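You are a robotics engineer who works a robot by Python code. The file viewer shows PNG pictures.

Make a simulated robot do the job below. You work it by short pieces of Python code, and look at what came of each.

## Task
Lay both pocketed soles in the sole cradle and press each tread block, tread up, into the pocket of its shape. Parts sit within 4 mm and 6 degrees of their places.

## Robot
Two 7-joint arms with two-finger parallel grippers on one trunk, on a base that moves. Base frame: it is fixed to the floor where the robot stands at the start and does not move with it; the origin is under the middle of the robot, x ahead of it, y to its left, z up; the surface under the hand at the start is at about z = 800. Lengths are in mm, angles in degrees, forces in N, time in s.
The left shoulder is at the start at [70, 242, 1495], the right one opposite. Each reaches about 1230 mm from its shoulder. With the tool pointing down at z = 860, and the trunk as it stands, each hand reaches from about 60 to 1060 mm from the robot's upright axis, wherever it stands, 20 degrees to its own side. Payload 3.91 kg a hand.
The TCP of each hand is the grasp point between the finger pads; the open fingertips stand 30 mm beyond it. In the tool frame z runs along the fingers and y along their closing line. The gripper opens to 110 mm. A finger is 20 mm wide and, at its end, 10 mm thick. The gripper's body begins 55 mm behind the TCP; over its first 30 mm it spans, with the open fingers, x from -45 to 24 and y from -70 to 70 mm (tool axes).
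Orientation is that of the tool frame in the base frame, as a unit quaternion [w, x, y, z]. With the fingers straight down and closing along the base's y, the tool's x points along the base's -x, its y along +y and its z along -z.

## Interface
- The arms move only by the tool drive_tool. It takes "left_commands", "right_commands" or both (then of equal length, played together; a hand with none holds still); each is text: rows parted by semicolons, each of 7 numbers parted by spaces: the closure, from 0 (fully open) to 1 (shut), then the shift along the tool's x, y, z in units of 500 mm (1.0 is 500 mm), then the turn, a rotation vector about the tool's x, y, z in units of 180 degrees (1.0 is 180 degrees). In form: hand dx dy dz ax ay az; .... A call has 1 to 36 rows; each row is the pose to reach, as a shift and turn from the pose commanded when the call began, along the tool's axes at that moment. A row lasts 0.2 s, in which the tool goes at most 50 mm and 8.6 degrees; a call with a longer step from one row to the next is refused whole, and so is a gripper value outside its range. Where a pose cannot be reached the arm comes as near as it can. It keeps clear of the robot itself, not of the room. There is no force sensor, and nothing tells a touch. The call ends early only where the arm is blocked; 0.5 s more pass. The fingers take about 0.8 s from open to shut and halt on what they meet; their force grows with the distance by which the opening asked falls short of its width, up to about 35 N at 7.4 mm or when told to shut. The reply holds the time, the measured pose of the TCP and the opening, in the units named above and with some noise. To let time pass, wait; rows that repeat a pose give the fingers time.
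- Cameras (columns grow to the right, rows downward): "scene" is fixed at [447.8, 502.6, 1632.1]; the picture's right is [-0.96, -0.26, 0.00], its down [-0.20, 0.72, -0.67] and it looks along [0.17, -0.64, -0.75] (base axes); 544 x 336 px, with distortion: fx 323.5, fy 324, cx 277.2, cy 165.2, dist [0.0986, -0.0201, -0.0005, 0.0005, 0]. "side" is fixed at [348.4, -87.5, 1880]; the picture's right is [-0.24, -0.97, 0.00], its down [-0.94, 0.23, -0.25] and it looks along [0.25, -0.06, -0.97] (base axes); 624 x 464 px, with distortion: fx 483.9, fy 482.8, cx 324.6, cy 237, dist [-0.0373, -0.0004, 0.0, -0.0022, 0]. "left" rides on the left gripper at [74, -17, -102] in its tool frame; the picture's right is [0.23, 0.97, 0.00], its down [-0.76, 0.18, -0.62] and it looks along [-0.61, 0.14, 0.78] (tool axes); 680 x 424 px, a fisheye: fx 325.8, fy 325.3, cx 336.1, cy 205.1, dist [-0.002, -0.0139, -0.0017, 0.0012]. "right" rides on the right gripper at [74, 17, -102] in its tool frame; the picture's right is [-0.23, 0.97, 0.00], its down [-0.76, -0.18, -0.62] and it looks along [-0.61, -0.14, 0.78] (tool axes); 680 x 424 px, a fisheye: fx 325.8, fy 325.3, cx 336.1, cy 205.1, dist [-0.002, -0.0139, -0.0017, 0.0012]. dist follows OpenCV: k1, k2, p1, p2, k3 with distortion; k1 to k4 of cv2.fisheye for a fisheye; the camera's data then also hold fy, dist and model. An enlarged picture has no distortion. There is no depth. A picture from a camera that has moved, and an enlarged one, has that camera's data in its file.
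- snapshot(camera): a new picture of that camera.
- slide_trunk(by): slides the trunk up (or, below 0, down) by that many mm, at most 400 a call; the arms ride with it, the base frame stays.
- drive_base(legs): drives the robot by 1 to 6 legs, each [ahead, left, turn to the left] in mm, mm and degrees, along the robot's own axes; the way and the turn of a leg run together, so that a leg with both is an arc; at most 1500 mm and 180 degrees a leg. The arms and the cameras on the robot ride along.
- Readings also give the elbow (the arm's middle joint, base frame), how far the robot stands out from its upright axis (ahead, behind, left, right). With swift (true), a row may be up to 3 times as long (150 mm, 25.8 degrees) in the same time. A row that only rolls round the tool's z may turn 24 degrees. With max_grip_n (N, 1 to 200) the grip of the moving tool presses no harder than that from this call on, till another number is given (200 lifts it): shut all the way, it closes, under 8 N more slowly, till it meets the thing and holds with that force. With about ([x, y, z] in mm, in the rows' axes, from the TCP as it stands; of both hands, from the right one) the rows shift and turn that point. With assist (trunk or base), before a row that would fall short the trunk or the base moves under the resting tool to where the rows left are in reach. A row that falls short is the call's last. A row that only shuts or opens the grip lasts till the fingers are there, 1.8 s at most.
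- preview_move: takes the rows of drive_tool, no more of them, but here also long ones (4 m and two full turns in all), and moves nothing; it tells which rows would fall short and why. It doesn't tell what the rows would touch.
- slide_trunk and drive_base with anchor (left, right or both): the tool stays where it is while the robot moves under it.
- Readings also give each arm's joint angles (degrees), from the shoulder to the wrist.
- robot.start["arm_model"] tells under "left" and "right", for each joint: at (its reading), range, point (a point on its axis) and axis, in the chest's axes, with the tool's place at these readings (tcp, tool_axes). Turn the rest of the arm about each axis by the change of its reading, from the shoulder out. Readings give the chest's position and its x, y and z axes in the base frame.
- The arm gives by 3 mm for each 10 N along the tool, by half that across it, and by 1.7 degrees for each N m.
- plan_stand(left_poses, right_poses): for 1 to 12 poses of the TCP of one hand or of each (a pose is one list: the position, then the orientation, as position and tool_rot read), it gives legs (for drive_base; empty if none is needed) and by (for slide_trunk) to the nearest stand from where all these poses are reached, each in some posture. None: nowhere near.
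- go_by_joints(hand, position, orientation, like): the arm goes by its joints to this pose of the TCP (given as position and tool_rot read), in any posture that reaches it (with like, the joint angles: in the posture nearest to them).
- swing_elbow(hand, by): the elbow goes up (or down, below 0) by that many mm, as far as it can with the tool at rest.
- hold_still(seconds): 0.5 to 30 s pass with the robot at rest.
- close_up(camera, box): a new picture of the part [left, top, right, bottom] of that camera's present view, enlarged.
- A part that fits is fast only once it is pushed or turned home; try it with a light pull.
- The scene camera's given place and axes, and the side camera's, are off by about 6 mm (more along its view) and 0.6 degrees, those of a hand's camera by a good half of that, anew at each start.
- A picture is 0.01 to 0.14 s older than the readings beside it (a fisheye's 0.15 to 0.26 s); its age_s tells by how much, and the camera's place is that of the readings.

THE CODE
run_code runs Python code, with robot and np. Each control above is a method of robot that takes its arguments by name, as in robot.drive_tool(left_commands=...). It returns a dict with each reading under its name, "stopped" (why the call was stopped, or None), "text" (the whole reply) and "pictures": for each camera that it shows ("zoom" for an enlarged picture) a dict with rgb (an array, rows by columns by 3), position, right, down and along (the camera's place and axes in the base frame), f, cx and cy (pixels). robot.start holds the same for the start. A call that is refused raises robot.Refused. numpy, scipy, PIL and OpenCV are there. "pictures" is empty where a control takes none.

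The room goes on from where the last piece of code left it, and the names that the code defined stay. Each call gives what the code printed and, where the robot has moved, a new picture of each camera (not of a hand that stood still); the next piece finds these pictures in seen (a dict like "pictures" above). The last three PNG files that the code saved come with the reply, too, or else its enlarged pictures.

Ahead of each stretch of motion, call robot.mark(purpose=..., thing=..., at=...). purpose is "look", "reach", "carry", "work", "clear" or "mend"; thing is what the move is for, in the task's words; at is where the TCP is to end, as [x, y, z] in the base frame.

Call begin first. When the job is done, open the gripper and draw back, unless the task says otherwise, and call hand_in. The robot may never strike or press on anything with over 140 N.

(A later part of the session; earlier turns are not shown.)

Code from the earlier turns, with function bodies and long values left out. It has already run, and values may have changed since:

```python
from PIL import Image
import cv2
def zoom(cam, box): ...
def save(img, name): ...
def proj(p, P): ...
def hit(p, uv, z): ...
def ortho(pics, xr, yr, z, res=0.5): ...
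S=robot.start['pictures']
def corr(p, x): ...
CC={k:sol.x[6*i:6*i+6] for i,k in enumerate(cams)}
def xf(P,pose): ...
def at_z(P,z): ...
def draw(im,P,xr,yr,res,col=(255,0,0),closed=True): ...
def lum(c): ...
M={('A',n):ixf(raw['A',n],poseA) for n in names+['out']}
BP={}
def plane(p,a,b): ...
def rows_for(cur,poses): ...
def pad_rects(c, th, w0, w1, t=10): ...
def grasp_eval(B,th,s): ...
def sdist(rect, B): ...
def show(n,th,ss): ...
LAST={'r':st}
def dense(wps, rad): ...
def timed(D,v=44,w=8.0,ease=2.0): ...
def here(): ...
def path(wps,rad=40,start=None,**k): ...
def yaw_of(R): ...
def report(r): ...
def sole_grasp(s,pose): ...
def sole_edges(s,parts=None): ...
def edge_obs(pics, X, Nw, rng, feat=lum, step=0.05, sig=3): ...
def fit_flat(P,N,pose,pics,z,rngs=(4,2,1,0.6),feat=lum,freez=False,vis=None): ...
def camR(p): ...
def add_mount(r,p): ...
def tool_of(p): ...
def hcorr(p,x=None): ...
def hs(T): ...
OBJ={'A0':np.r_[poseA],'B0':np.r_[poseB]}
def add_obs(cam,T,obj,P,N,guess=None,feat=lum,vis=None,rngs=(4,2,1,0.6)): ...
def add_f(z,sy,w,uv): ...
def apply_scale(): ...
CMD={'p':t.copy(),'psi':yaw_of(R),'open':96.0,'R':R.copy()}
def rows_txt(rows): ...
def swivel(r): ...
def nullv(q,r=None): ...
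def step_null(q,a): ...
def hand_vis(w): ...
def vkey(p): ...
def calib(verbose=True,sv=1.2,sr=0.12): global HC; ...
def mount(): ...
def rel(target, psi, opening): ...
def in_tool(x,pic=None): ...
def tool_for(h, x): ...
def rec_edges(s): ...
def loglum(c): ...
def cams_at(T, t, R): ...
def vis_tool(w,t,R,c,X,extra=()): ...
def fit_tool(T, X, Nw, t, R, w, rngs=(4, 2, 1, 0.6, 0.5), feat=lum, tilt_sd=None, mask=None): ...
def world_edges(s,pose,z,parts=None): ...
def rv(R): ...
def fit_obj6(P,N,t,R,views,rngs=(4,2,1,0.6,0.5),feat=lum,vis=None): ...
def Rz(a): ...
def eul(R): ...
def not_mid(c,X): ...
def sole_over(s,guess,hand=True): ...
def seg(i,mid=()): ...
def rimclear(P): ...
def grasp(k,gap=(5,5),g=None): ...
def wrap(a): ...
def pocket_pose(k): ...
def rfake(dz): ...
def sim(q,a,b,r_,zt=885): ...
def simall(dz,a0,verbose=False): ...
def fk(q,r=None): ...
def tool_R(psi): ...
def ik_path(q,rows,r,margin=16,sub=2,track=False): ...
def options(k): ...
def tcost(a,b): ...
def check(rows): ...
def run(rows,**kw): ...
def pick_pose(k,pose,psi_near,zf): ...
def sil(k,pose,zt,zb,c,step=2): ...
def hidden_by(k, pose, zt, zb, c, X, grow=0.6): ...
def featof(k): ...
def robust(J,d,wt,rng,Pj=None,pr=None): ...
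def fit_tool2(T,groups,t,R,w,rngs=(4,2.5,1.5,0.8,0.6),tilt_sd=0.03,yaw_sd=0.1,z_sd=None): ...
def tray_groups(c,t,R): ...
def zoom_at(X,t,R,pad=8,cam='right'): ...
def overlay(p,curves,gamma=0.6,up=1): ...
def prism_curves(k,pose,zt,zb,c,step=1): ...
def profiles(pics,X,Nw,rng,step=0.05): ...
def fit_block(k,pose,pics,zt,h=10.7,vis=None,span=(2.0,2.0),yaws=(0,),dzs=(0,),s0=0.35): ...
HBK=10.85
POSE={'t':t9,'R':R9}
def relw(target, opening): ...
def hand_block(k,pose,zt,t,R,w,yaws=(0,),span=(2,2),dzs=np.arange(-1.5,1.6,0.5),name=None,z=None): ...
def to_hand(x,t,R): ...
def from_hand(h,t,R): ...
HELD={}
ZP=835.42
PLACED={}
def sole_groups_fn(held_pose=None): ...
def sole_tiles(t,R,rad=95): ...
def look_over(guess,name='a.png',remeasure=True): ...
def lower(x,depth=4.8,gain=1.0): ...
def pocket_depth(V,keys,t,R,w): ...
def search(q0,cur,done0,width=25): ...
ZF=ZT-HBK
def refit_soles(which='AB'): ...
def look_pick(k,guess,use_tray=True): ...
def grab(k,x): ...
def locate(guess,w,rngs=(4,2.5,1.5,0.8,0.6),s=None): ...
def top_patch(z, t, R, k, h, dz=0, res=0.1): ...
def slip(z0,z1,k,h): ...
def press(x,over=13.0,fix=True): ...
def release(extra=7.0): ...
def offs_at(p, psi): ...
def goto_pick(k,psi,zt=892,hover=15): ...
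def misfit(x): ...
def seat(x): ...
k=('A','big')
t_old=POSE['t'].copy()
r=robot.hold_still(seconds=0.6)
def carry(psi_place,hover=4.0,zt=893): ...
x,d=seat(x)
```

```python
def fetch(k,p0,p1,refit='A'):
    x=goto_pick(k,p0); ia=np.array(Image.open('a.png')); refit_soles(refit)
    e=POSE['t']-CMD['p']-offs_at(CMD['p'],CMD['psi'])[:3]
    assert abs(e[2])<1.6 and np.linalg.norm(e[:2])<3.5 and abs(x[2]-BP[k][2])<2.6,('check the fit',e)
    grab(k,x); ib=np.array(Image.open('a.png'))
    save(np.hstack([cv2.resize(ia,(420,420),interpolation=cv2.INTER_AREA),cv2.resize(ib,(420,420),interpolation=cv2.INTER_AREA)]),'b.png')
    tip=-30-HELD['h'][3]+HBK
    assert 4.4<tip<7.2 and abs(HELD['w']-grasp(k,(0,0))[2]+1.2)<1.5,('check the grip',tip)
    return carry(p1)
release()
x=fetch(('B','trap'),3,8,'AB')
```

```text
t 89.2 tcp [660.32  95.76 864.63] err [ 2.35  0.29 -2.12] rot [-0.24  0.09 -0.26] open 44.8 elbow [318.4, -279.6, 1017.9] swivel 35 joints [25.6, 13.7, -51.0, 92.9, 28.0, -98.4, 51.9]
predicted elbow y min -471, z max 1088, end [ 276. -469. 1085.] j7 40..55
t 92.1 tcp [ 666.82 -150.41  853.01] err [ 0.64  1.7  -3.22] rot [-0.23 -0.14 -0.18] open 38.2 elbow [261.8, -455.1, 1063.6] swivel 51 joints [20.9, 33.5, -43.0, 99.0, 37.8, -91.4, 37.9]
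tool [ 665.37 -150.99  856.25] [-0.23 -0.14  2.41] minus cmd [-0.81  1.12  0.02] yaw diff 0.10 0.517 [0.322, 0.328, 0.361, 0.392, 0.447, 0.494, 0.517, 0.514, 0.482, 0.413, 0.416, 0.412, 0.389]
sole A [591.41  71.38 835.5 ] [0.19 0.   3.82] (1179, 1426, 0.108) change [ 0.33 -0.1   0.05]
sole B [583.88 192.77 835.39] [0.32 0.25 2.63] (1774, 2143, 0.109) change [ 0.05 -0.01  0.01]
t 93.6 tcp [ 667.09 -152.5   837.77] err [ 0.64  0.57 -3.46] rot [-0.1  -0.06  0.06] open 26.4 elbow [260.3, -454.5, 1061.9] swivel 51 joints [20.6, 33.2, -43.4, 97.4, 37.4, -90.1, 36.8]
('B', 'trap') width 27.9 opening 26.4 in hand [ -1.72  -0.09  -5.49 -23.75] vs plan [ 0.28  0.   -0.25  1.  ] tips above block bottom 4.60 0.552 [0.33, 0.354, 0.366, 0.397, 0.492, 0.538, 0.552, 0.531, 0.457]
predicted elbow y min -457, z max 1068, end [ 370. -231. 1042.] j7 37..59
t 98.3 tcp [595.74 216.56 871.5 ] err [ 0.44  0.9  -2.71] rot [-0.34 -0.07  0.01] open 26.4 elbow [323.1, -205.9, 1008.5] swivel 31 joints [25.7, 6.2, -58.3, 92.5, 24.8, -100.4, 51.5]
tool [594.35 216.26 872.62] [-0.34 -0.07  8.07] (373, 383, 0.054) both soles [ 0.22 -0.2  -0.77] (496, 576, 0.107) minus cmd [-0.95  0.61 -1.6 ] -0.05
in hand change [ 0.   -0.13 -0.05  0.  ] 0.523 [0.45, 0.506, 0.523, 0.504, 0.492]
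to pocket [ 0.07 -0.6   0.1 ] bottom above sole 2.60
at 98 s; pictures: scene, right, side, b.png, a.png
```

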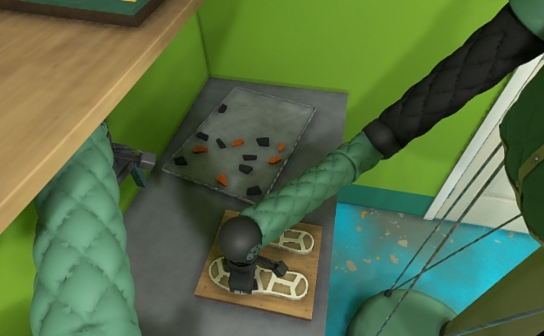

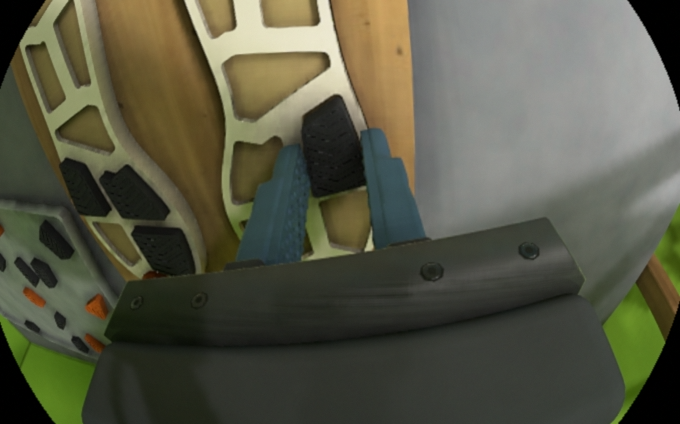

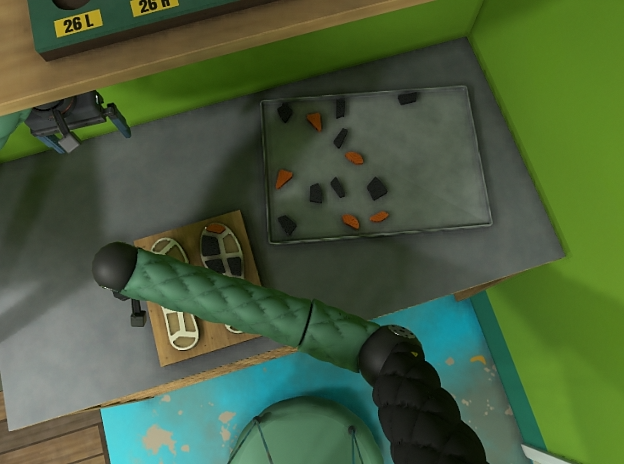

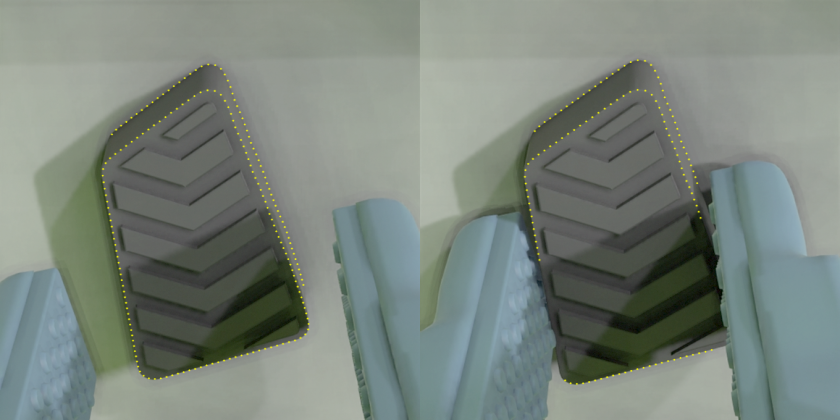

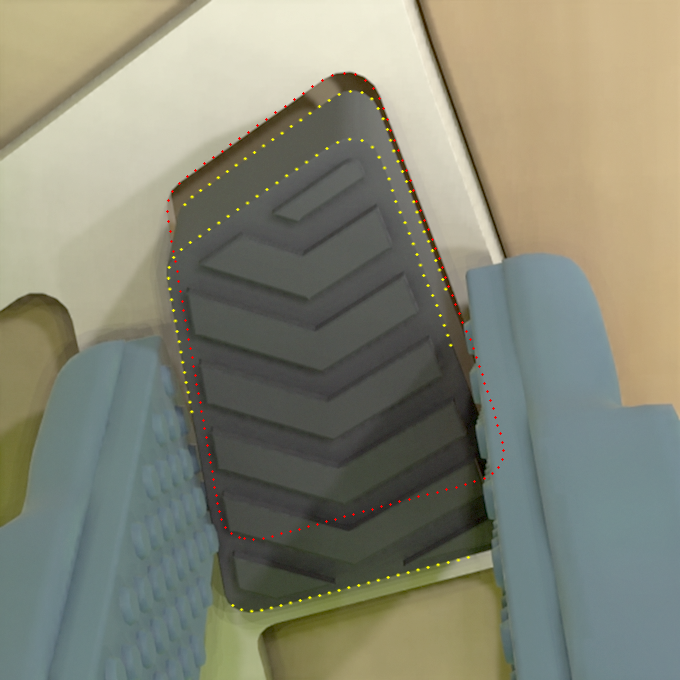

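```python
def seat(x):
    x=lower(x,depth=0.7); m=misfit(x); gap=x[3]-HBK-ZP; print('misfit %.2f'%m)
    if m>0.6 and not (gap>0.8 and m<1.0): print('NOT PRESSED'); return x,None
    ia=np.array(Image.open('a.png')); d=press(x); ib=np.array(Image.open('a.png'))[:,680:]
    save(np.hstack([cv2.resize(ia,(480,480),interpolation=cv2.INTER_AREA),cv2.resize(ib,(480,480),interpolation=cv2.INTER_AREA)]),'a.png')
    return x,d
x,d=seat(x)
```

```text
t 99.0 tcp [595.04 215.69 867.59] err [-0.33  0.64 -3.33] rot [-0.27  0.09 -0.16] open 26.4 elbow [323.3, -205.0, 1010.7] swivel 31 joints [25.6, 6.2, -58.3, 92.2, 24.8, -100.2, 51.4]
tool [594.45 214.33 871.46] [-0.27  0.08  8.  ] (385, 405, 0.055) both soles [ 0.16 -0.1  -0.59] (495, 595, 0.101) minus cmd [-0.92 -0.72  0.54] -0.23
in hand change [-0.06  0.06  0.    0.  ] 0.524 [0.457, 0.507, 0.524, 0.501, 0.506]
to pocket [0.04 1.28 0.18] bottom above sole 1.44
misfit 1.33
NOT PRESSED
at 99 s; pictures: scene, side, a.png
```

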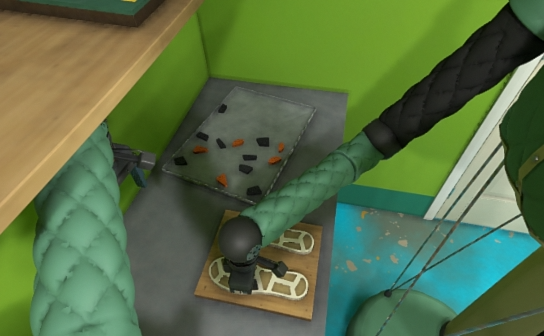

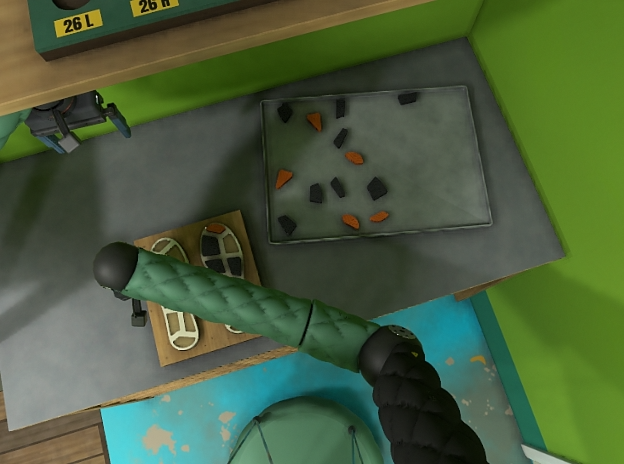

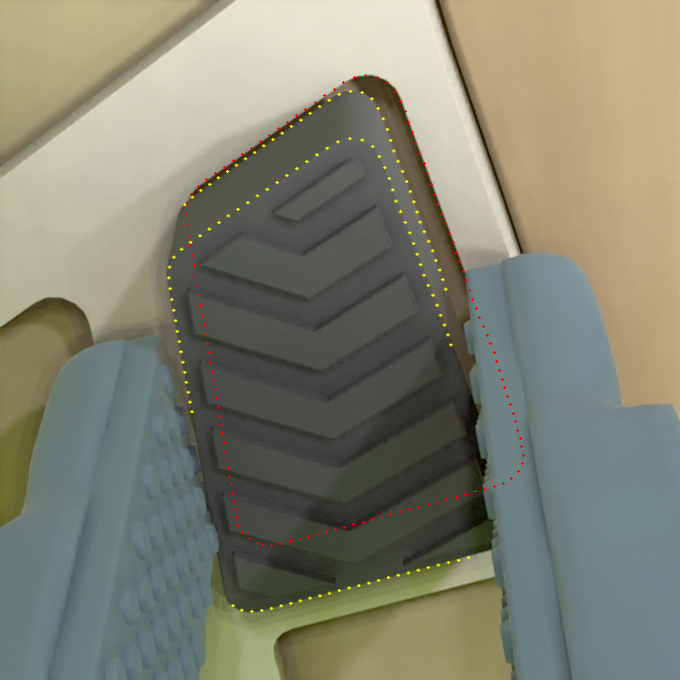

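```python
def lower(x,depth=0.7):
    k=HELD['k']; pp=pocket_pose(k); hh=to_hand(x,POSE['t'],POSE['R']); HELD['h']=hh
    g=tool_for(hh,np.r_[pp,ZP-depth+HBK]); w=relw(g,0); h=here(); gap=x[3]-HBK-ZP
    ahead=float(np.clip(0.1-(POSE['t']-CMD['p'])[2],0,2.0)) if gap>2 else 0
    w[1]+=0.5*ahead; w[2]-=0.8*ahead
    a=w.copy(); a[2]=h[2]-max(gap-1.0,0)*0.6; b=w.copy(); b[2]=0.5*(a[2]+w[2])
    t0,c0=POSE['t'].copy(),CMD['p'].copy()
    run([a,b,w,w])
    x=look_over(g[:3]); print('cmd',(CMD['p']-c0).round(2),'real',(POSE['t']-t0).round(2)); return x
x,d=seat(x)
```

```text
t 99.9 tcp [596.08 215.58 864.91] err [ 0.67 -0.76 -3.87] rot [-0.28  0.07 -0.25] open 26.4 elbow [318.8, -205.3, 1009.6] swivel 30 joints [25.6, 6.1, -58.4, 91.9, 24.7, -99.9, 51.4]
tool [594.41 215.65 868.08] [-0.28  0.07  8.02] (362, 377, 0.049) both soles [ 0.12 -0.08 -0.56] (454, 549, 0.104) minus cmd [-1.   -0.69 -0.7 ] -0.38
in hand change [ 0.01 -0.07 -0.05  0.  ] 0.502 [0.437, 0.487, 0.502, 0.485, 0.491]
to pocket [0.06 0.03 0.2 ] bottom above sole -1.94
cmd [ 0.04  1.28 -2.14] real [-0.04  1.32 -3.38]
misfit 0.09
t 101.0 tcp [594.95 217.8  865.9 ] err [-0.53  1.43  8.18] rot [-0.08 -0.32  0.05] open 26.4 elbow [321.8, -205.7, 1012.0] swivel 31 joints [26.0, 6.3, -59.0, 91.5, 25.0, -99.1, 51.2]
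tool [593.67 215.61 866.85] [-0.08 -0.32  8.57] (365, 383, 0.07) both soles [ 0.12 -0.11 -0.49] (461, 535, 0.101) minus cmd [-1.8  -0.76  9.13] -0.03
depth 3.17 (hand 3.17, slip -0.0, match 0.96) offset [ 0.8   0.08 -0.35] force about 33 N
at 101 s; pictures: scene, right, side, a.png
```

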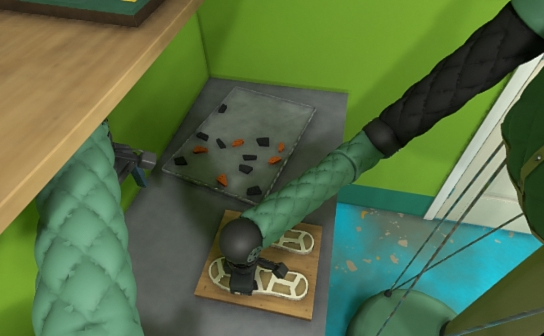

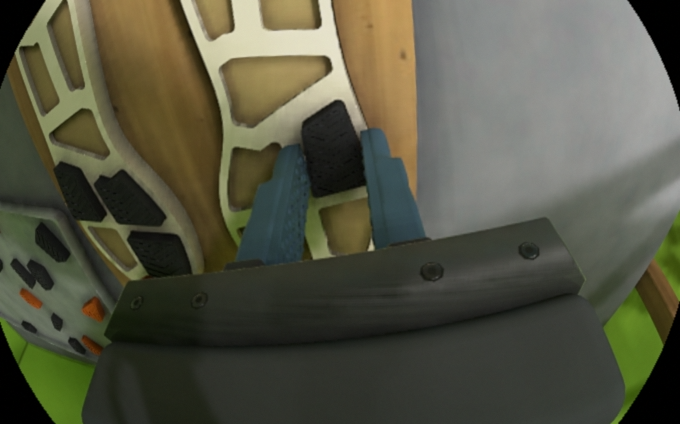

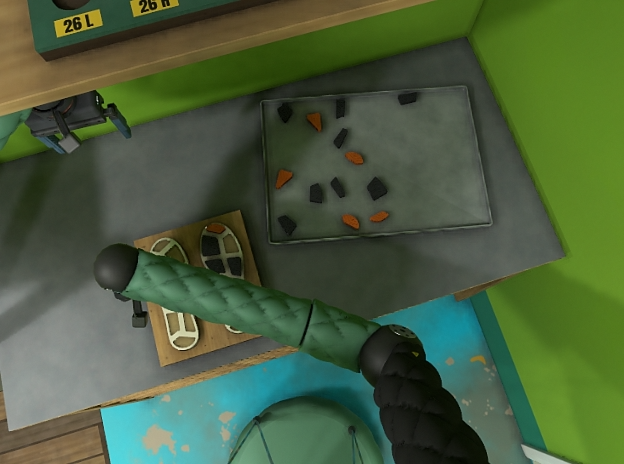

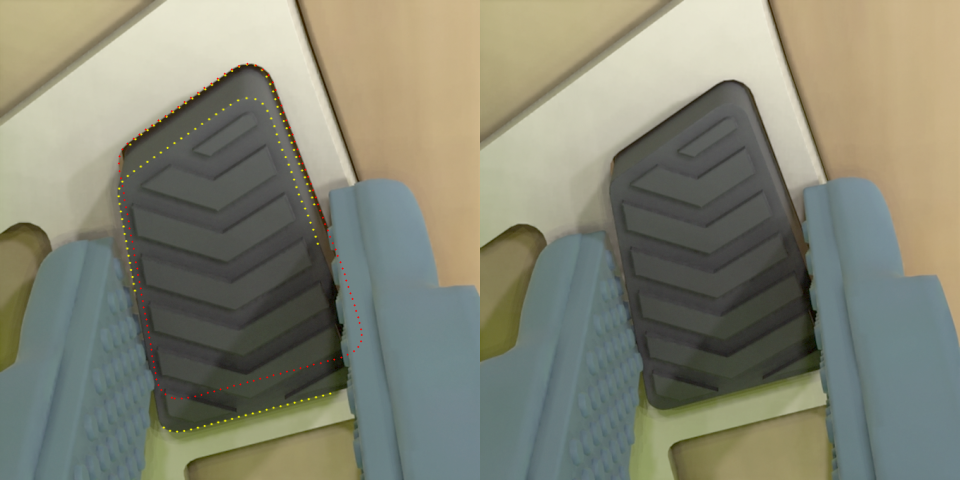

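```python
release()
PLAN=search(LAST['r']['right_joint angles'],np.r_[CMD['p'],CMD['psi']],set(PLACED),50)
k,p0,p1,_=[p for p in PLAN if p[0]==('B','toe')][0] if PLAN[0][0]!=('B','toe') and False else PLAN[0]
print(k,p0,p1)
```

```text
t 101.9 tcp [595.11 218.09 864.43] err [-0.36  1.72 -2.51] rot [-0.04 -0.2  -0.1 ] open 34.3 elbow [323.4, -208.4, 1013.0] swivel 31 joints [25.9, 6.4, -59.0, 91.9, 25.0, -99.3, 51.3]
cost 10.4 [(('B', 'toe'), -77, 122, -504), (('B', 'fore'), 33, 4, -454), (('B', 'notch'), -44, 102, -335), (('B', 'big'), 10, 6, -558), (('A', 'thin'), 15, 183, -509), (('A', 'rect'), 5, -77, -531), (('A', 'fore'), -114, -97, -435), (('B', 'heel'), -144, 73, -422), (('B', 'thin'), -42, 4, -461), (('A', 'heel'), 49, -66, -578), (('B', 'rect'), -17, 0, -466), (('B', 'tri'), 89, 3, -446), (('A', 'tri'), 56, 184, -453)]
('B', 'toe') -77 122
at 102 s; pictures: scene, right, side
```

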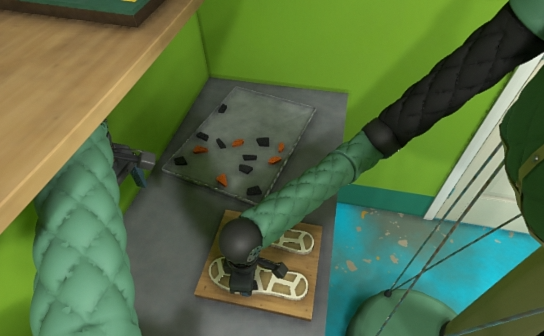

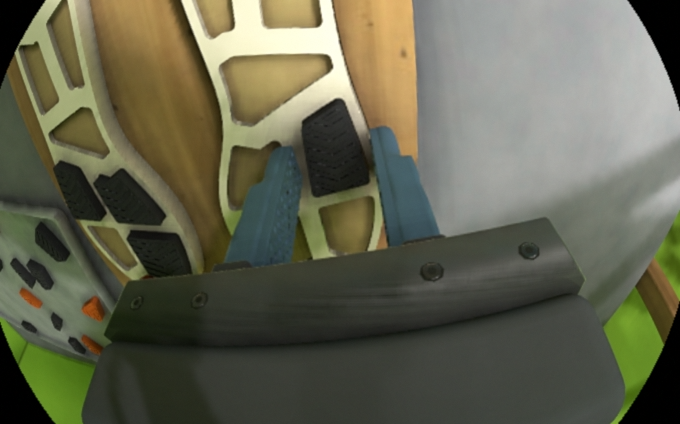

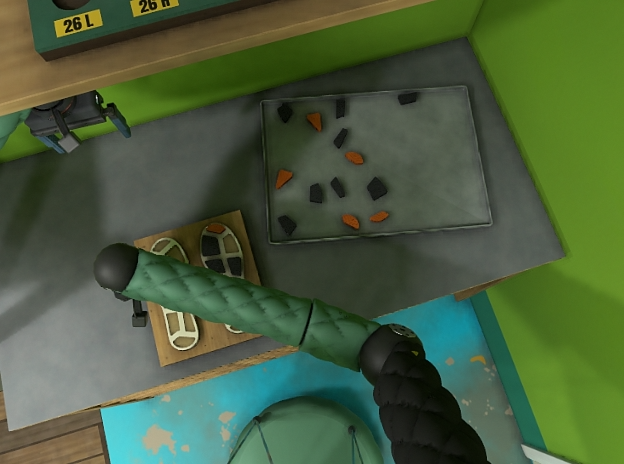

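```python
def carry(psi_place,hover=4.0,zt=893):
    k=HELD['k']; pp=pocket_pose(k); g=tool_for(HELD['h'],np.r_[pp,ZP+hover+HBK]); g[3]=psi_place+wrap(g[3]-psi_place)
    w=np.r_[g-offs_at(g,g[3]),0]; h=here()
    robot.mark(purpose='carry',thing='tread block',at=[w[0],w[1],w[2]-hover-3.4])
    up=[h[0],h[1],zt-8,h[3],0]; ov=[w[0],w[1],zt+8,w[3],0]
    for ease,ww,ds in ((3,8.0,(11,7,4,2,0.7,0)),(2,8.45,(10,5,2,0.5,0)),(1.5,8.5,(9,4,1,0))):
        rows=np.vstack([path([up,ov,w+[0,0,16,0,0]],rad=[22,10],ease=ease,w=ww)]+[w+[0,0,d,0,0] for d in ds])
        if len(rows)<=36: break
    if len(rows)>36:
        check(rows); run(rows[:-5]); rows=rows[-5:]
    run(rows)
    return look_over(g[:3])
x=fetch(k,p0,p1,'B')
```

```text
predicted elbow y min -505, z max 1077, end [ 179. -502. 1074.] j7 54..105
t 106.6 tcp [ 640.39 -290.12  854.26] err [ 1.25  3.39 -1.92] rot [-0.22 -0.04  0.08] open 29.1 elbow [152.0, -423.0, 1015.2] swivel 37 joints [5.4, 27.9, -14.0, 100.7, 28.4, -97.8, 93.9]
tool [ 639.89 -292.02  856.75] [ -0.22  -0.04 -76.53] minus cmd [0.75 1.49 0.57] yaw diff 0.00 0.523 [0.439, 0.461, 0.486, 0.511, 0.52, 0.523, 0.523, 0.516, 0.502, 0.477, 0.445, 0.429, 0.408]
sole B [584.04 192.86 835.31] [0.34 0.29 2.46] (1596, 1959, 0.108) change [ 0.15  0.09 -0.17]
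t 108.0 tcp [ 641.15 -291.4   838.64] err [ 2.31  2.37 -2.03] rot [-0.21  0.25  0.06] open 17.1 elbow [149.8, -421.1, 1010.3] swivel 37 joints [5.2, 27.5, -14.2, 99.2, 28.0, -96.4, 93.4]
('B', 'toe') width 18.3 opening 17.1 in hand [  -0.56    0.66 -118.98  -24.25] vs plan [-0.26  0.52  0.7   0.5 ] tips above block bottom 5.10 0.523 [0.43, 0.464, 0.49, 0.509, 0.517, 0.523, 0.516, 0.499, 0.462]
predicted elbow y min -449, z max 1132, end [ 467. -242. 1126.] j7 -54..95
Traceback (most recent call last):
  File "code79", line 14, in <module>
    x=fetch(k,p0,p1,'B')
  File "code75", line 10, in fetch
    return carry(p1)
  File "code79", line 12, in carry
    run(rows)
    ~~~^^^^^^
  File "code47", line 12, in run
    pv=robot.preview_move(right_commands=rows_txt(rows))['text']; assert 'every row is in reach' in pv, pv
                                                                         ^^^^^^^^^^^^^^^^^^^^^^^^^^^^^
AssertionError: right hand would fall short: row 26, 27, 28, 29, 30, 31, 32, 33, 34, 35 (row 26: the arm would meet the robot's body; short by 6.0 mm and 110.0 degrees; another posture of the arm reaches the last pose; with assist the robot looks for a place from which the rows are in reach)
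at 108 s; pictures: scene, right, side, a.png, b.png
```

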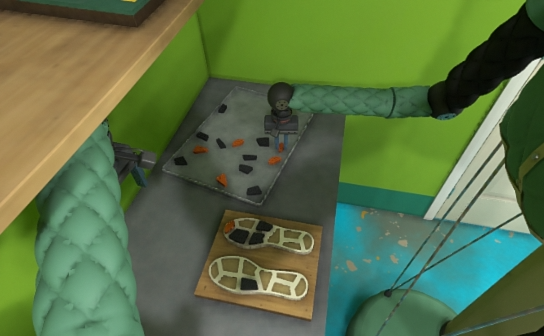

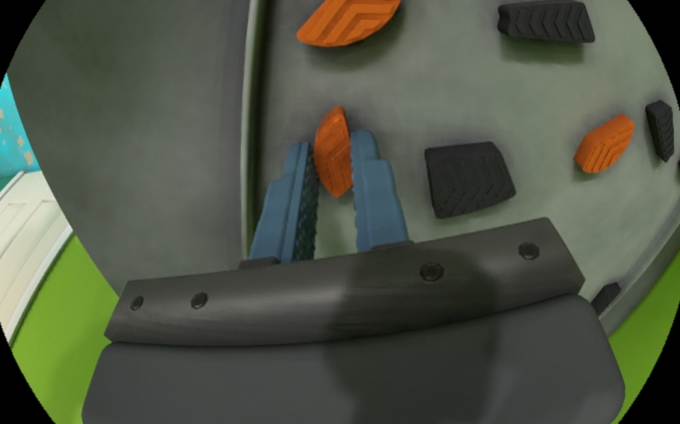

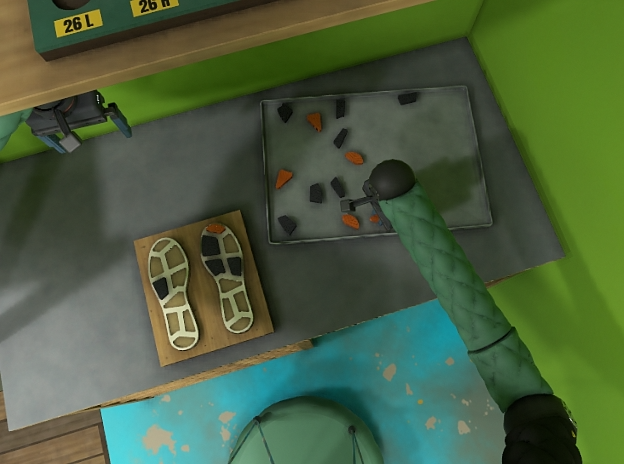

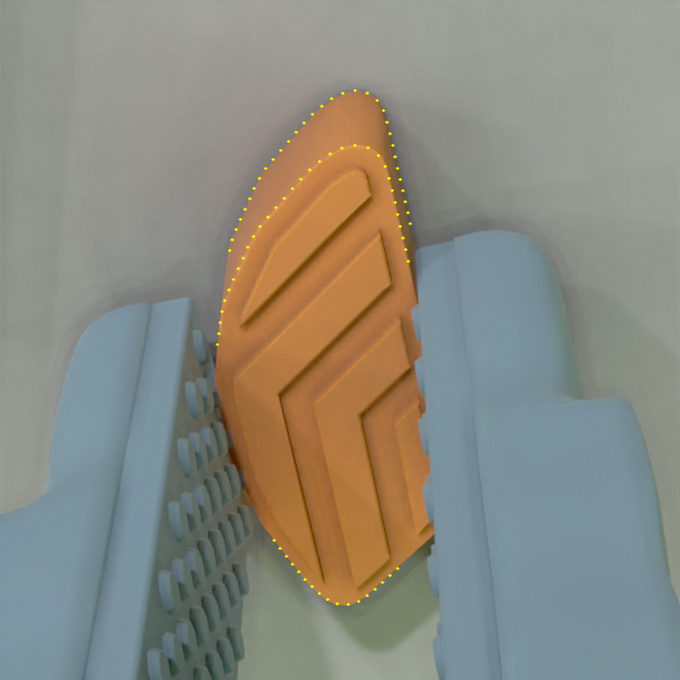

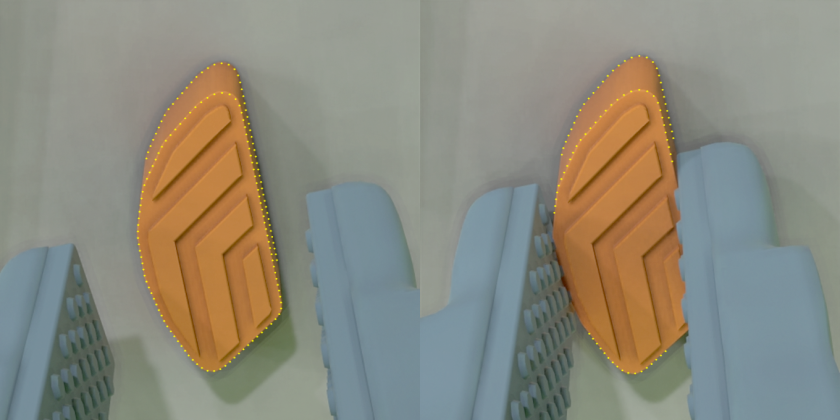

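```python
_rows_txt=rows_txt
def rows_txt(rows):
    if np.abs(CMD['R']-tool_R(CMD['psi'])).max()>1e-9: return _rows_txt(rows)
    return '; '.join(' '.join('%.6f'%v for v in [np.clip(1-r[4]/110,0,1),*(CMD['R'].T@(r[:3]-CMD['p'])/500),0,0,-(r[3]-CMD['psi'])/180]) for r in np.asarray(rows,float))
x=carry(p1)
```

```text
predicted elbow y min -449, z max 1132, end [ 467. -242. 1126.] j7 -54..95
t 116.0 tcp [691.83 202.12 870.64] err [ 2.26  0.17 -3.51] rot [-0.2  -0.2  -0.32] open 17.0 elbow [460.0, -247.2, 1118.3] swivel 58 joints [45.5, 10.9, -76.0, 82.6, 45.7, -87.1, -54.2]
tool [688.66 201.04 872.72] [ -0.21  -0.2  121.13] (388, 400, 0.048) both soles [-0.   -0.01 -0.  ] (391, 446, 0.049) minus cmd [-0.92 -0.91 -1.43] -0.31
in hand change [ 0.23 -0.03 -0.25 -1.  ] 0.544 [0.544, 0.54, 0.513, 0.469, 0.444]
to pocket [0.27 0.5  0.56] bottom above sole 1.20
at 116 s; pictures: scene, right, side, a.png
```

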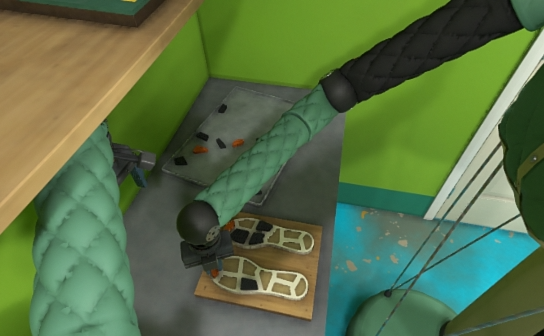

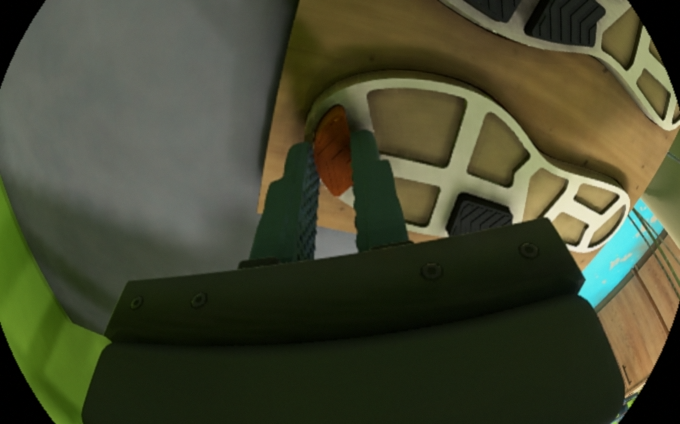

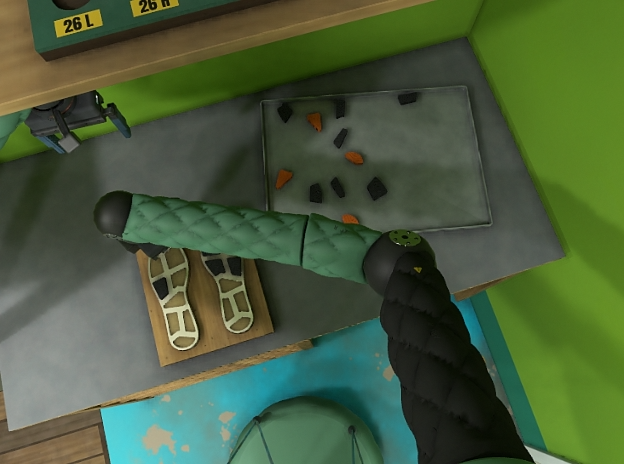

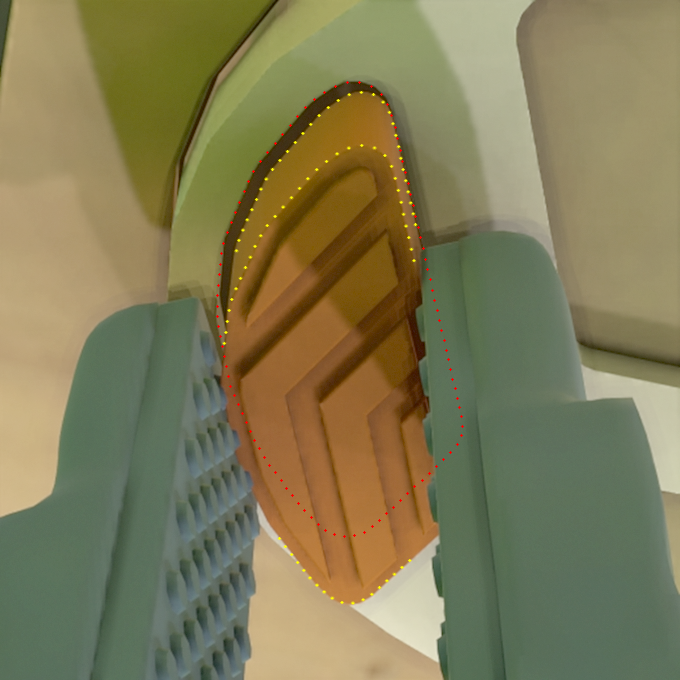

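```python
t,R=POSE['t'],POSE['R']; x,s_,ss,img,z=hand_block(k,x[:3],t[2]-24.85,t,R,17,span=(1,1),dzs=[0]); print(x,np.r_[pocket_pose(k)[:2]-x[:2]].round(2))
x,d=seat(x)
```

```text
[688.30548559 200.26929768   1.84622953 847.87187794] [0.25 0.66]
t 117.1 tcp [693.04 203.4  869.24] err [ 3.23  0.79 -2.61] rot [-0.17 -0.04 -0.04] open 17.0 elbow [458.6, -245.1, 1118.5] swivel 57 joints [45.6, 10.8, -76.2, 82.2, 45.8, -87.0, -55.0]
tool [689.29 201.82 871.4 ] [ -0.18  -0.05 121.92] (389, 402, 0.054) both soles [-0.01  0.03 -0.01] (393, 442, 0.057) minus cmd [-0.52 -0.78 -0.45] -0.14
in hand change [ 0.36  0.08  0.15 -0.5 ] 0.543 [0.534, 0.543, 0.538, 0.514, 0.472]
to pocket [-0.15 -0.39 -0.33] bottom above sole -0.22
cmd [ 0.24  0.66 -2.3 ] real [ 0.64  0.78 -1.32]
misfit 0.35
t 118.0 tcp [691.69 202.88 864.76] err [2.02 0.66 5.69] rot [-0.02  0.05  0.02] open 17.0 elbow [459.3, -241.3, 1113.6] swivel 57 joints [45.4, 10.6, -76.0, 81.4, 45.9, -86.5, -55.3]
tool [689.15 201.3  867.77] [ -0.03   0.04 121.96] (378, 392, 0.058) both soles [ 0.02 -0.09 -0.  ] (384, 440, 0.077) minus cmd [-0.53 -0.92  8.7 ] 0.23
depth 3.85 (hand 3.85, slip -0.0, match 0.99) offset [ 0.    0.14 -0.37] force about 31 N
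at 118 s; pictures: scene, right, side, a.png
```

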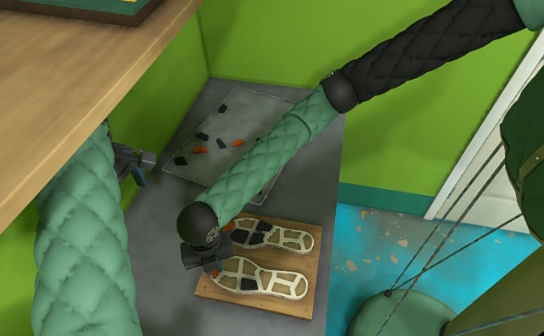

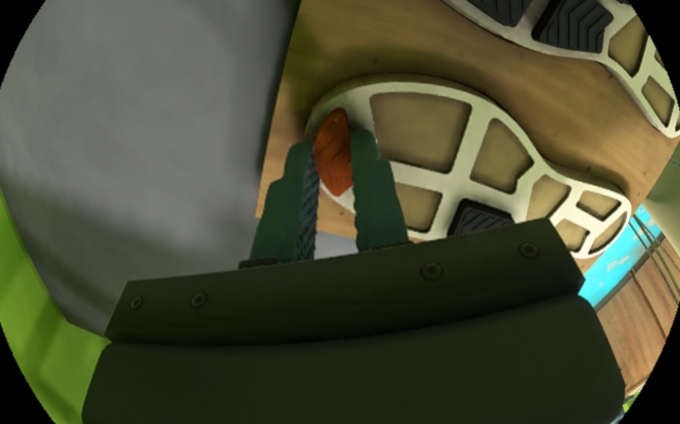

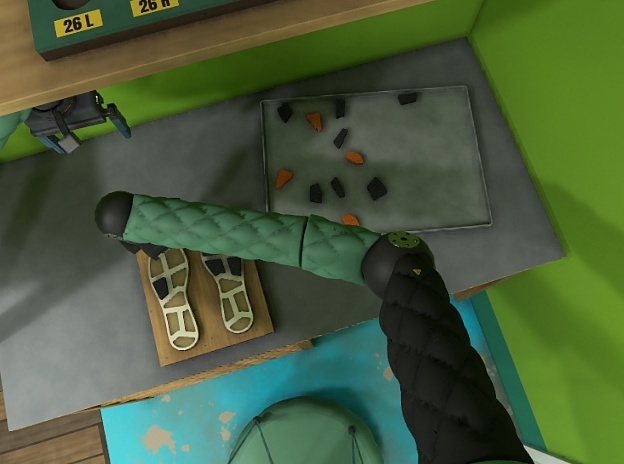

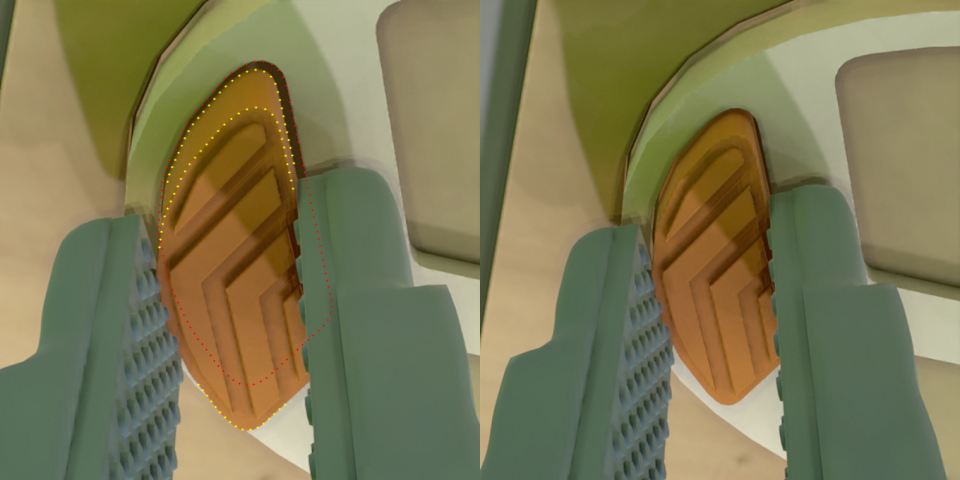

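```python
def do_block(k,p0,p1,refit):
    x=fetch(k,p0,p1,refit); ch=to_hand(x,POSE['t'],POSE['R'])-HELD['h']
    assert np.abs(ch[:2]).max()<0.7 and abs(ch[2])<1.2 and abs(ch[3])<1.1,('moved in hand',ch)
    x,d=seat(x)
    if d is None and x[3]-HBK-ZP>0.6: x,d=seat(x)
    return x,d
release()
x,d=do_block(('B','fore'),33,4,'B')
```

```text
t 119.0 tcp [690.87 203.74 865.81] err [ 1.2   1.52 -1.82] rot [-0.02  0.16 -0.12] open 25.2 elbow [457.0, -244.0, 1118.2] swivel 57 joints [45.3, 10.7, -76.1, 81.9, 45.8, -86.7, -55.0]
predicted elbow y min -426, z max 1121, end [ 308. -424. 1072.] j7 -55..14
t 122.9 tcp [676.52 -81.8  853.44] err [ 2.52  0.62 -2.69] rot [ 0.14 -0.01 -0.12] open 36.0 elbow [303.5, -428.1, 1069.7] swivel 52 joints [26.7, 30.5, -51.3, 96.8, 39.1, -90.8, 14.0]
tool [673.84 -82.5  856.25] [ 0.14 -0.01 32.51] minus cmd [-0.16 -0.09  0.12] yaw diff -0.35 0.566 [0.351, 0.347, 0.373, 0.439, 0.514, 0.556, 0.566, 0.558, 0.518, 0.436, 0.406, 0.39, 0.37]
sole B [583.86 192.69 835.35] [0.37 0.26 2.57] (1488, 1832, 0.113) change [-0.17 -0.17  0.11]
t 124.3 tcp [674.52 -81.91 837.76] err [ 1.21 -0.05 -3.37] rot [0.14 0.22 0.11] open 27.2 elbow [304.3, -426.4, 1067.9] swivel 52 joints [26.2, 30.1, -51.6, 95.4, 38.6, -89.5, 13.6]
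('B', 'fore') width 28.3 opening 27.2 in hand [  1.33  -0.2   -1.12 -24.25] vs plan [-0.6 -0.3  0.1  0.5] tips above block bottom 5.10 0.561 [0.353, 0.399, 0.403, 0.476, 0.547, 0.561, 0.536, 0.477, 0.407]
predicted elbow y min -427, z max 1073, end [ 373. -201. 1041.] j7 14..57
t 128.6 tcp [643.21 221.8  872.28] err [ 0.02  1.68 -3.02] rot [ 0.02 -0.01  0.18] open 27.2 elbow [336.2, -182.9, 1017.1] swivel 29 joints [27.3, 3.5, -54.7, 86.8, 24.0, -99.5, 51.3]
tool [642.72 219.99 874.12] [ 0.02 -0.01  3.81] (320, 326, 0.055) both soles [-0.    0.02 -0.01] (331, 428, 0.063) minus cmd [-0.47 -0.12 -1.18] 0.12
in hand change [ 0.07 -0.16  0.    0.  ] 0.499 [0.448, 0.491, 0.499, 0.488, 0.45]
to pocket [-0.75  0.1  -0.12] bottom above sole 3.60
t 129.8 tcp [643.11 223.34 867.26] err [ 0.67  2.48 -2.72] rot [-0.06  0.1  -0.19] open 27.2 elbow [337.2, -177.4, 1019.5] swivel 29 joints [27.1, 3.3, -54.7, 86.2, 23.7, -99.1, 51.6]
tool [641.35 219.82 869.65] [-0.06  0.11  3.73] (301, 306, 0.07) both soles [ 0.29 -0.2  -0.23] (271, 392, 0.119) minus cmd [-1.1  -1.04 -0.33] 0.15
in hand change [ 0.66 -0.19 -0.1  -1.  ] 0.461 [0.461, 0.458, 0.438, 0.411, 0.365]
to pocket [-0.05  0.42  0.06] bottom above sole -1.87
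cmd [-0.75  0.75 -5.32] real [-1.37 -0.17 -4.47]
misfit 0.44
t 130.9 tcp [643.54 222.24 865.09] err [1.15 0.96 6.24] rot [-0.1   0.15 -0.13] open 27.2 elbow [337.6, -174.9, 1017.3] swivel 29 joints [27.2, 3.1, -54.7, 85.5, 23.7, -98.8, 51.4]
tool [641.75 220.28 867.39] [-0.09  0.15  3.29] (298, 304, 0.058) both soles [-0.04  0.05 -0.38] (326, 415, 0.097) minus cmd [-0.64 -0.99  8.54] -0.35
depth 4.13 (hand 4.13, slip -0.0, match 0.95) offset [-0.45 -0.03  0.5 ] force about 30 N
at 131 s; pictures: scene, right, side, b.png, a.png
```

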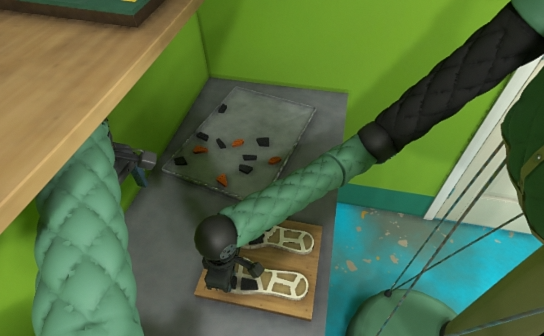

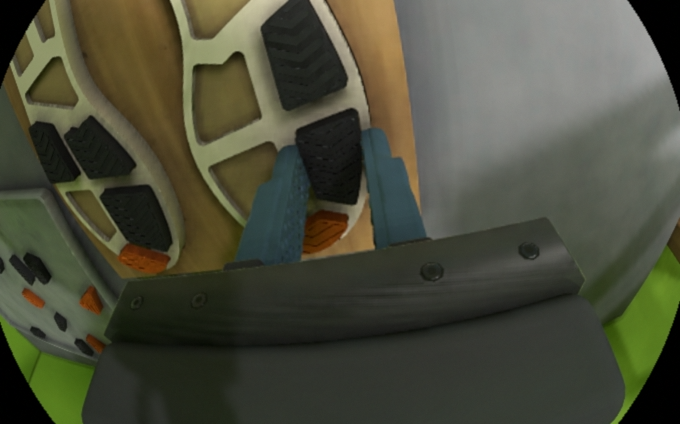

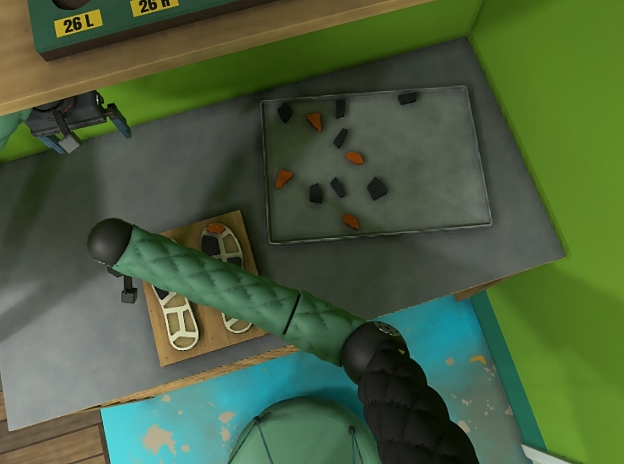

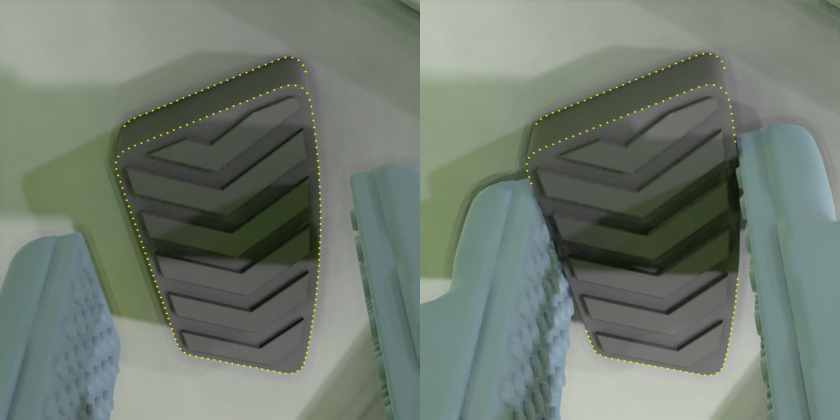

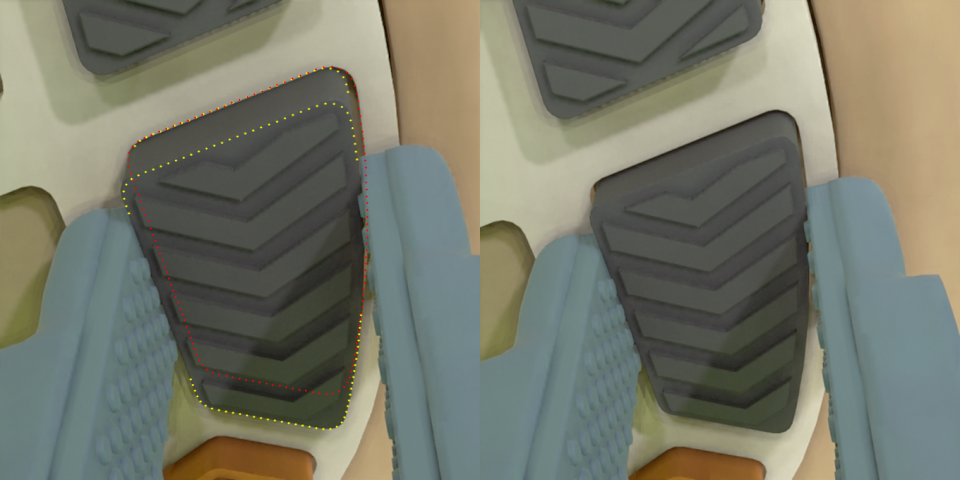

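```python
def look_over(guess,name='a.png',dzs=np.arange(-1,1.1,0.5)):
    k=HELD['k']; w=LAST['r']['right_opening']; t,R=locate(guess,w)
    xh=from_hand(HELD['h'],t,R)
    if xh[3]-HBK-ZP<1.0: dzs=[0]
    x,s_,ss,img,z=hand_block(k,xh[:3],xh[3],t,R,w,span=(1.0,2.0),dzs=dzs)
    print('in hand change',(to_hand(x,t,R)-HELD['h']).round(2),s_,ss)
    pp=pocket_pose(k); d=np.r_[pp[:2]-x[:2],wrap(pp[2]-x[2])]
    print('to pocket',d.round(2),'bottom above sole %.2f'%(x[3]-HBK-ZP))
    p=cams_at([z],t,R)[0]; X=at_z(xf(M[k],OBJ[k[0]]),ZP)[::2]
    for u in proj(p,X): cv2.circle(img,(int(u[0]),int(u[1])),1,(255,0,0),-1)
    if name: save(img,name)
    return x
pl_=robot.snapshot(camera='left')['pictures']['left']
print(hit(pl_,[[5,138],[100,146],[230,158],[430,189],[528,203]],803).round())
Sc={k_:corr(S[k_],CC[k_]) for k_ in ('side','scene')}
zz=zoom('side',[240,40,344,117]); zz=corr(zz,CC['side'])
v=ortho([zz],(940,1080),(-260,-40),803,0.3); v=((v/255)**0.6*255).astype(np.uint8)
k=('B','notch'); g,op=pick_pose(k,BP[k],-44,ZF); Rg=tool_R(g[3])
for box in ([[-24,-66],[24,-66],[24,66],[-24,66]],[[-45,-35],[0,-35],[0,35],[-45,35]]):
    P=g[:2]+np.array(box)@Rg[:2,:2].T; draw(v,P,(940,1080),(-260,-40),0.3); print(P[P[:,0].argmax()].round())
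save(v,'a.png'); save(pl_['rgb'],'b.png')
```

```text
[[1058. -461.  803.]
 [1043. -145.  803.]
 [1025.  101.  803.]
 [1011.  416.  803.]
 [ 993.  617.  803.]]
[1022. -109.]
[1016. -146.]
at 131 s; pictures: a.png, b.png
```

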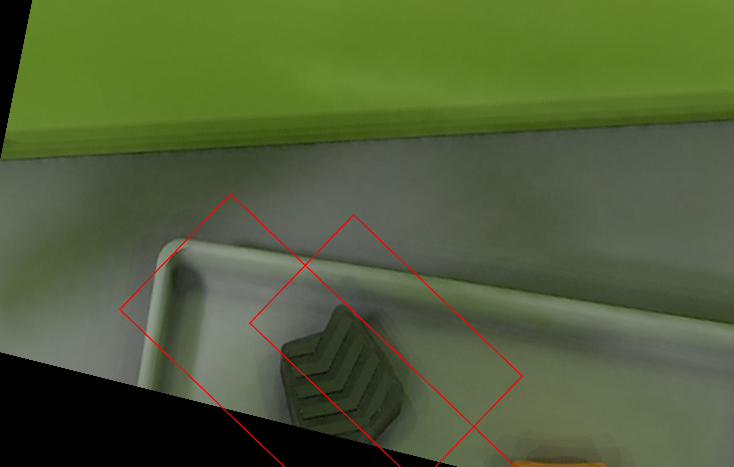

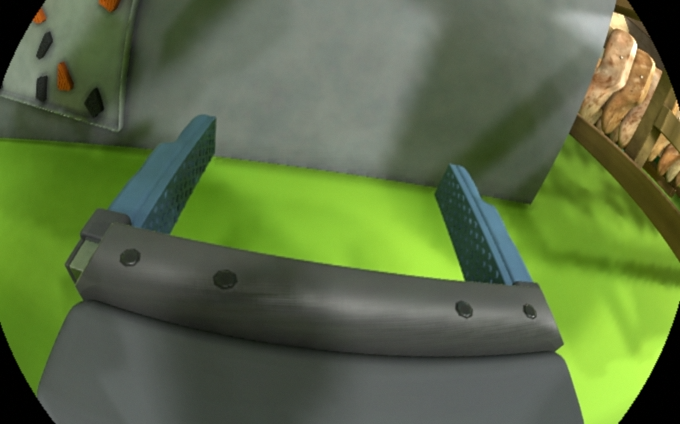

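```python
release()
x,d=do_block(('B','notch'),-44,102,'B')
```

```text
t 131.8 tcp [641.55 221.45 864.76] err [-0.84  0.17 -2.35] rot [-0.09 -0.14 -0.21] open 35.2 elbow [333.7, -176.7, 1015.1] swivel 28 joints [27.0, 3.3, -54.7, 86.0, 23.4, -98.7, 51.5]
predicted elbow y min -277, z max 1142, end [ 477. -260. 1142.] j7 54..62
t 135.1 tcp [ 961.75 -139.23  854.06] err [ 0.98  3.   -2.19] rot [0.   0.01 0.05] open 43.1 elbow [467.2, -253.8, 1127.3] swivel 32 joints [44.1, 9.8, -30.4, 47.9, 27.2, -85.1, 58.3]
tool [ 957.63 -140.7   856.25] [  0.     0.01 -43.68] minus cmd [-3.14  1.53 -0.  ] yaw diff -0.15 0.504 [0.284, 0.308, 0.36, 0.401, 0.459, 0.496, 0.504, 0.483, 0.437, 0.438, 0.412, 0.349, 0.316]
sole B [584.   192.95 835.3 ] [-0.6   0.16  2.8 ] (1303, 1678, 0.112) change [0.14 0.26 0.23]
t 136.9 tcp [ 962.71 -139.18  840.06] err [ 0.55  2.46 -1.19] rot [-0.28 -0.12 -0.1 ] open 34.2 elbow [471.9, -245.2, 1129.8] swivel 32 joints [44.5, 9.0, -30.5, 45.2, 26.7, -83.1, 58.2]
('B', 'notch') width 35.6 opening 34.2 in hand [ -3.26  -2.28 -99.35 -25.25] vs plan [-0.81  0.99  0.   -0.5 ] tips above block bottom 6.10 0.503 [0.4, 0.453, 0.491, 0.503, 0.465, 0.421, 0.39, 0.366, 0.355]
predicted elbow y min -308, z max 1129, end [ 404. -281. 1075.] j7 -32..59
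t 143.0 tcp [605.81 178.99 872.72] err [ 2.3   0.52 -3.01] rot [-0.12 -0.19 -0.12] open 34.2 elbow [400.5, -282.6, 1072.4] swivel 50 joints [37.4, 15.0, -72.6, 94.9, 39.3, -92.7, -31.9]
tool [602.57 177.62 875.93] [ -0.13  -0.18 102.13] (629, 653, 0.052) both soles [-0.02 -0.   -0.01] (687, 814, 0.071) minus cmd [-0.94 -0.85  0.19] -0.02
in hand change [-0.05 -0.09  0.25 -0.5 ] 0.565 [0.548, 0.565, 0.558, 0.541, 0.502]
to pocket [ 0.42  0.21 -0.23] bottom above sole 3.91
t 143.9 tcp [604.58 178.34 867.68] err [ 0.63 -0.35 -3.44] rot [-0.15 -0.19  0.21] open 34.2 elbow [402.0, -284.6, 1071.1] swivel 51 joints [37.3, 14.9, -72.7, 94.3, 39.1, -92.3, -32.1]
tool [603.17 177.54 870.59] [ -0.16  -0.17 102.11] (560, 590, 0.051) both soles [-0.01  0.01 -0.  ] (613, 747, 0.073) minus cmd [-0.78 -1.15 -0.54] 0.2
in hand change [ 0.02 -0.02  0.    0.  ] 0.544 [0.544]
to pocket [-0.19  0.27 -0.21] bottom above sole -1.43
cmd [ 0.43  0.22 -4.61] real [ 0.59 -0.08 -5.34]
misfit 0.33
t 144.9 tcp [605.32 179.04 865.99] err [1.56 0.07 6.43] rot [-0.3  -0.18 -0.16] open 34.2 elbow [399.7, -281.1, 1073.9] swivel 51 joints [37.6, 14.7, -73.2, 93.7, 39.3, -91.9, -31.5]
tool [603.05 177.71 868.52] [ -0.3   -0.19 101.87] (550, 582, 0.048) both soles [-0.02 -0.03 -0.03] (590, 685, 0.066) minus cmd [-0.72 -1.26  8.96] 0.17
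depth 3.50 (hand 3.50, slip -0.0, match 0.99) offset [-0.06  0.11  0.03] force about 32 N
at 145 s; pictures: scene, right, side, b.png, a.png
```

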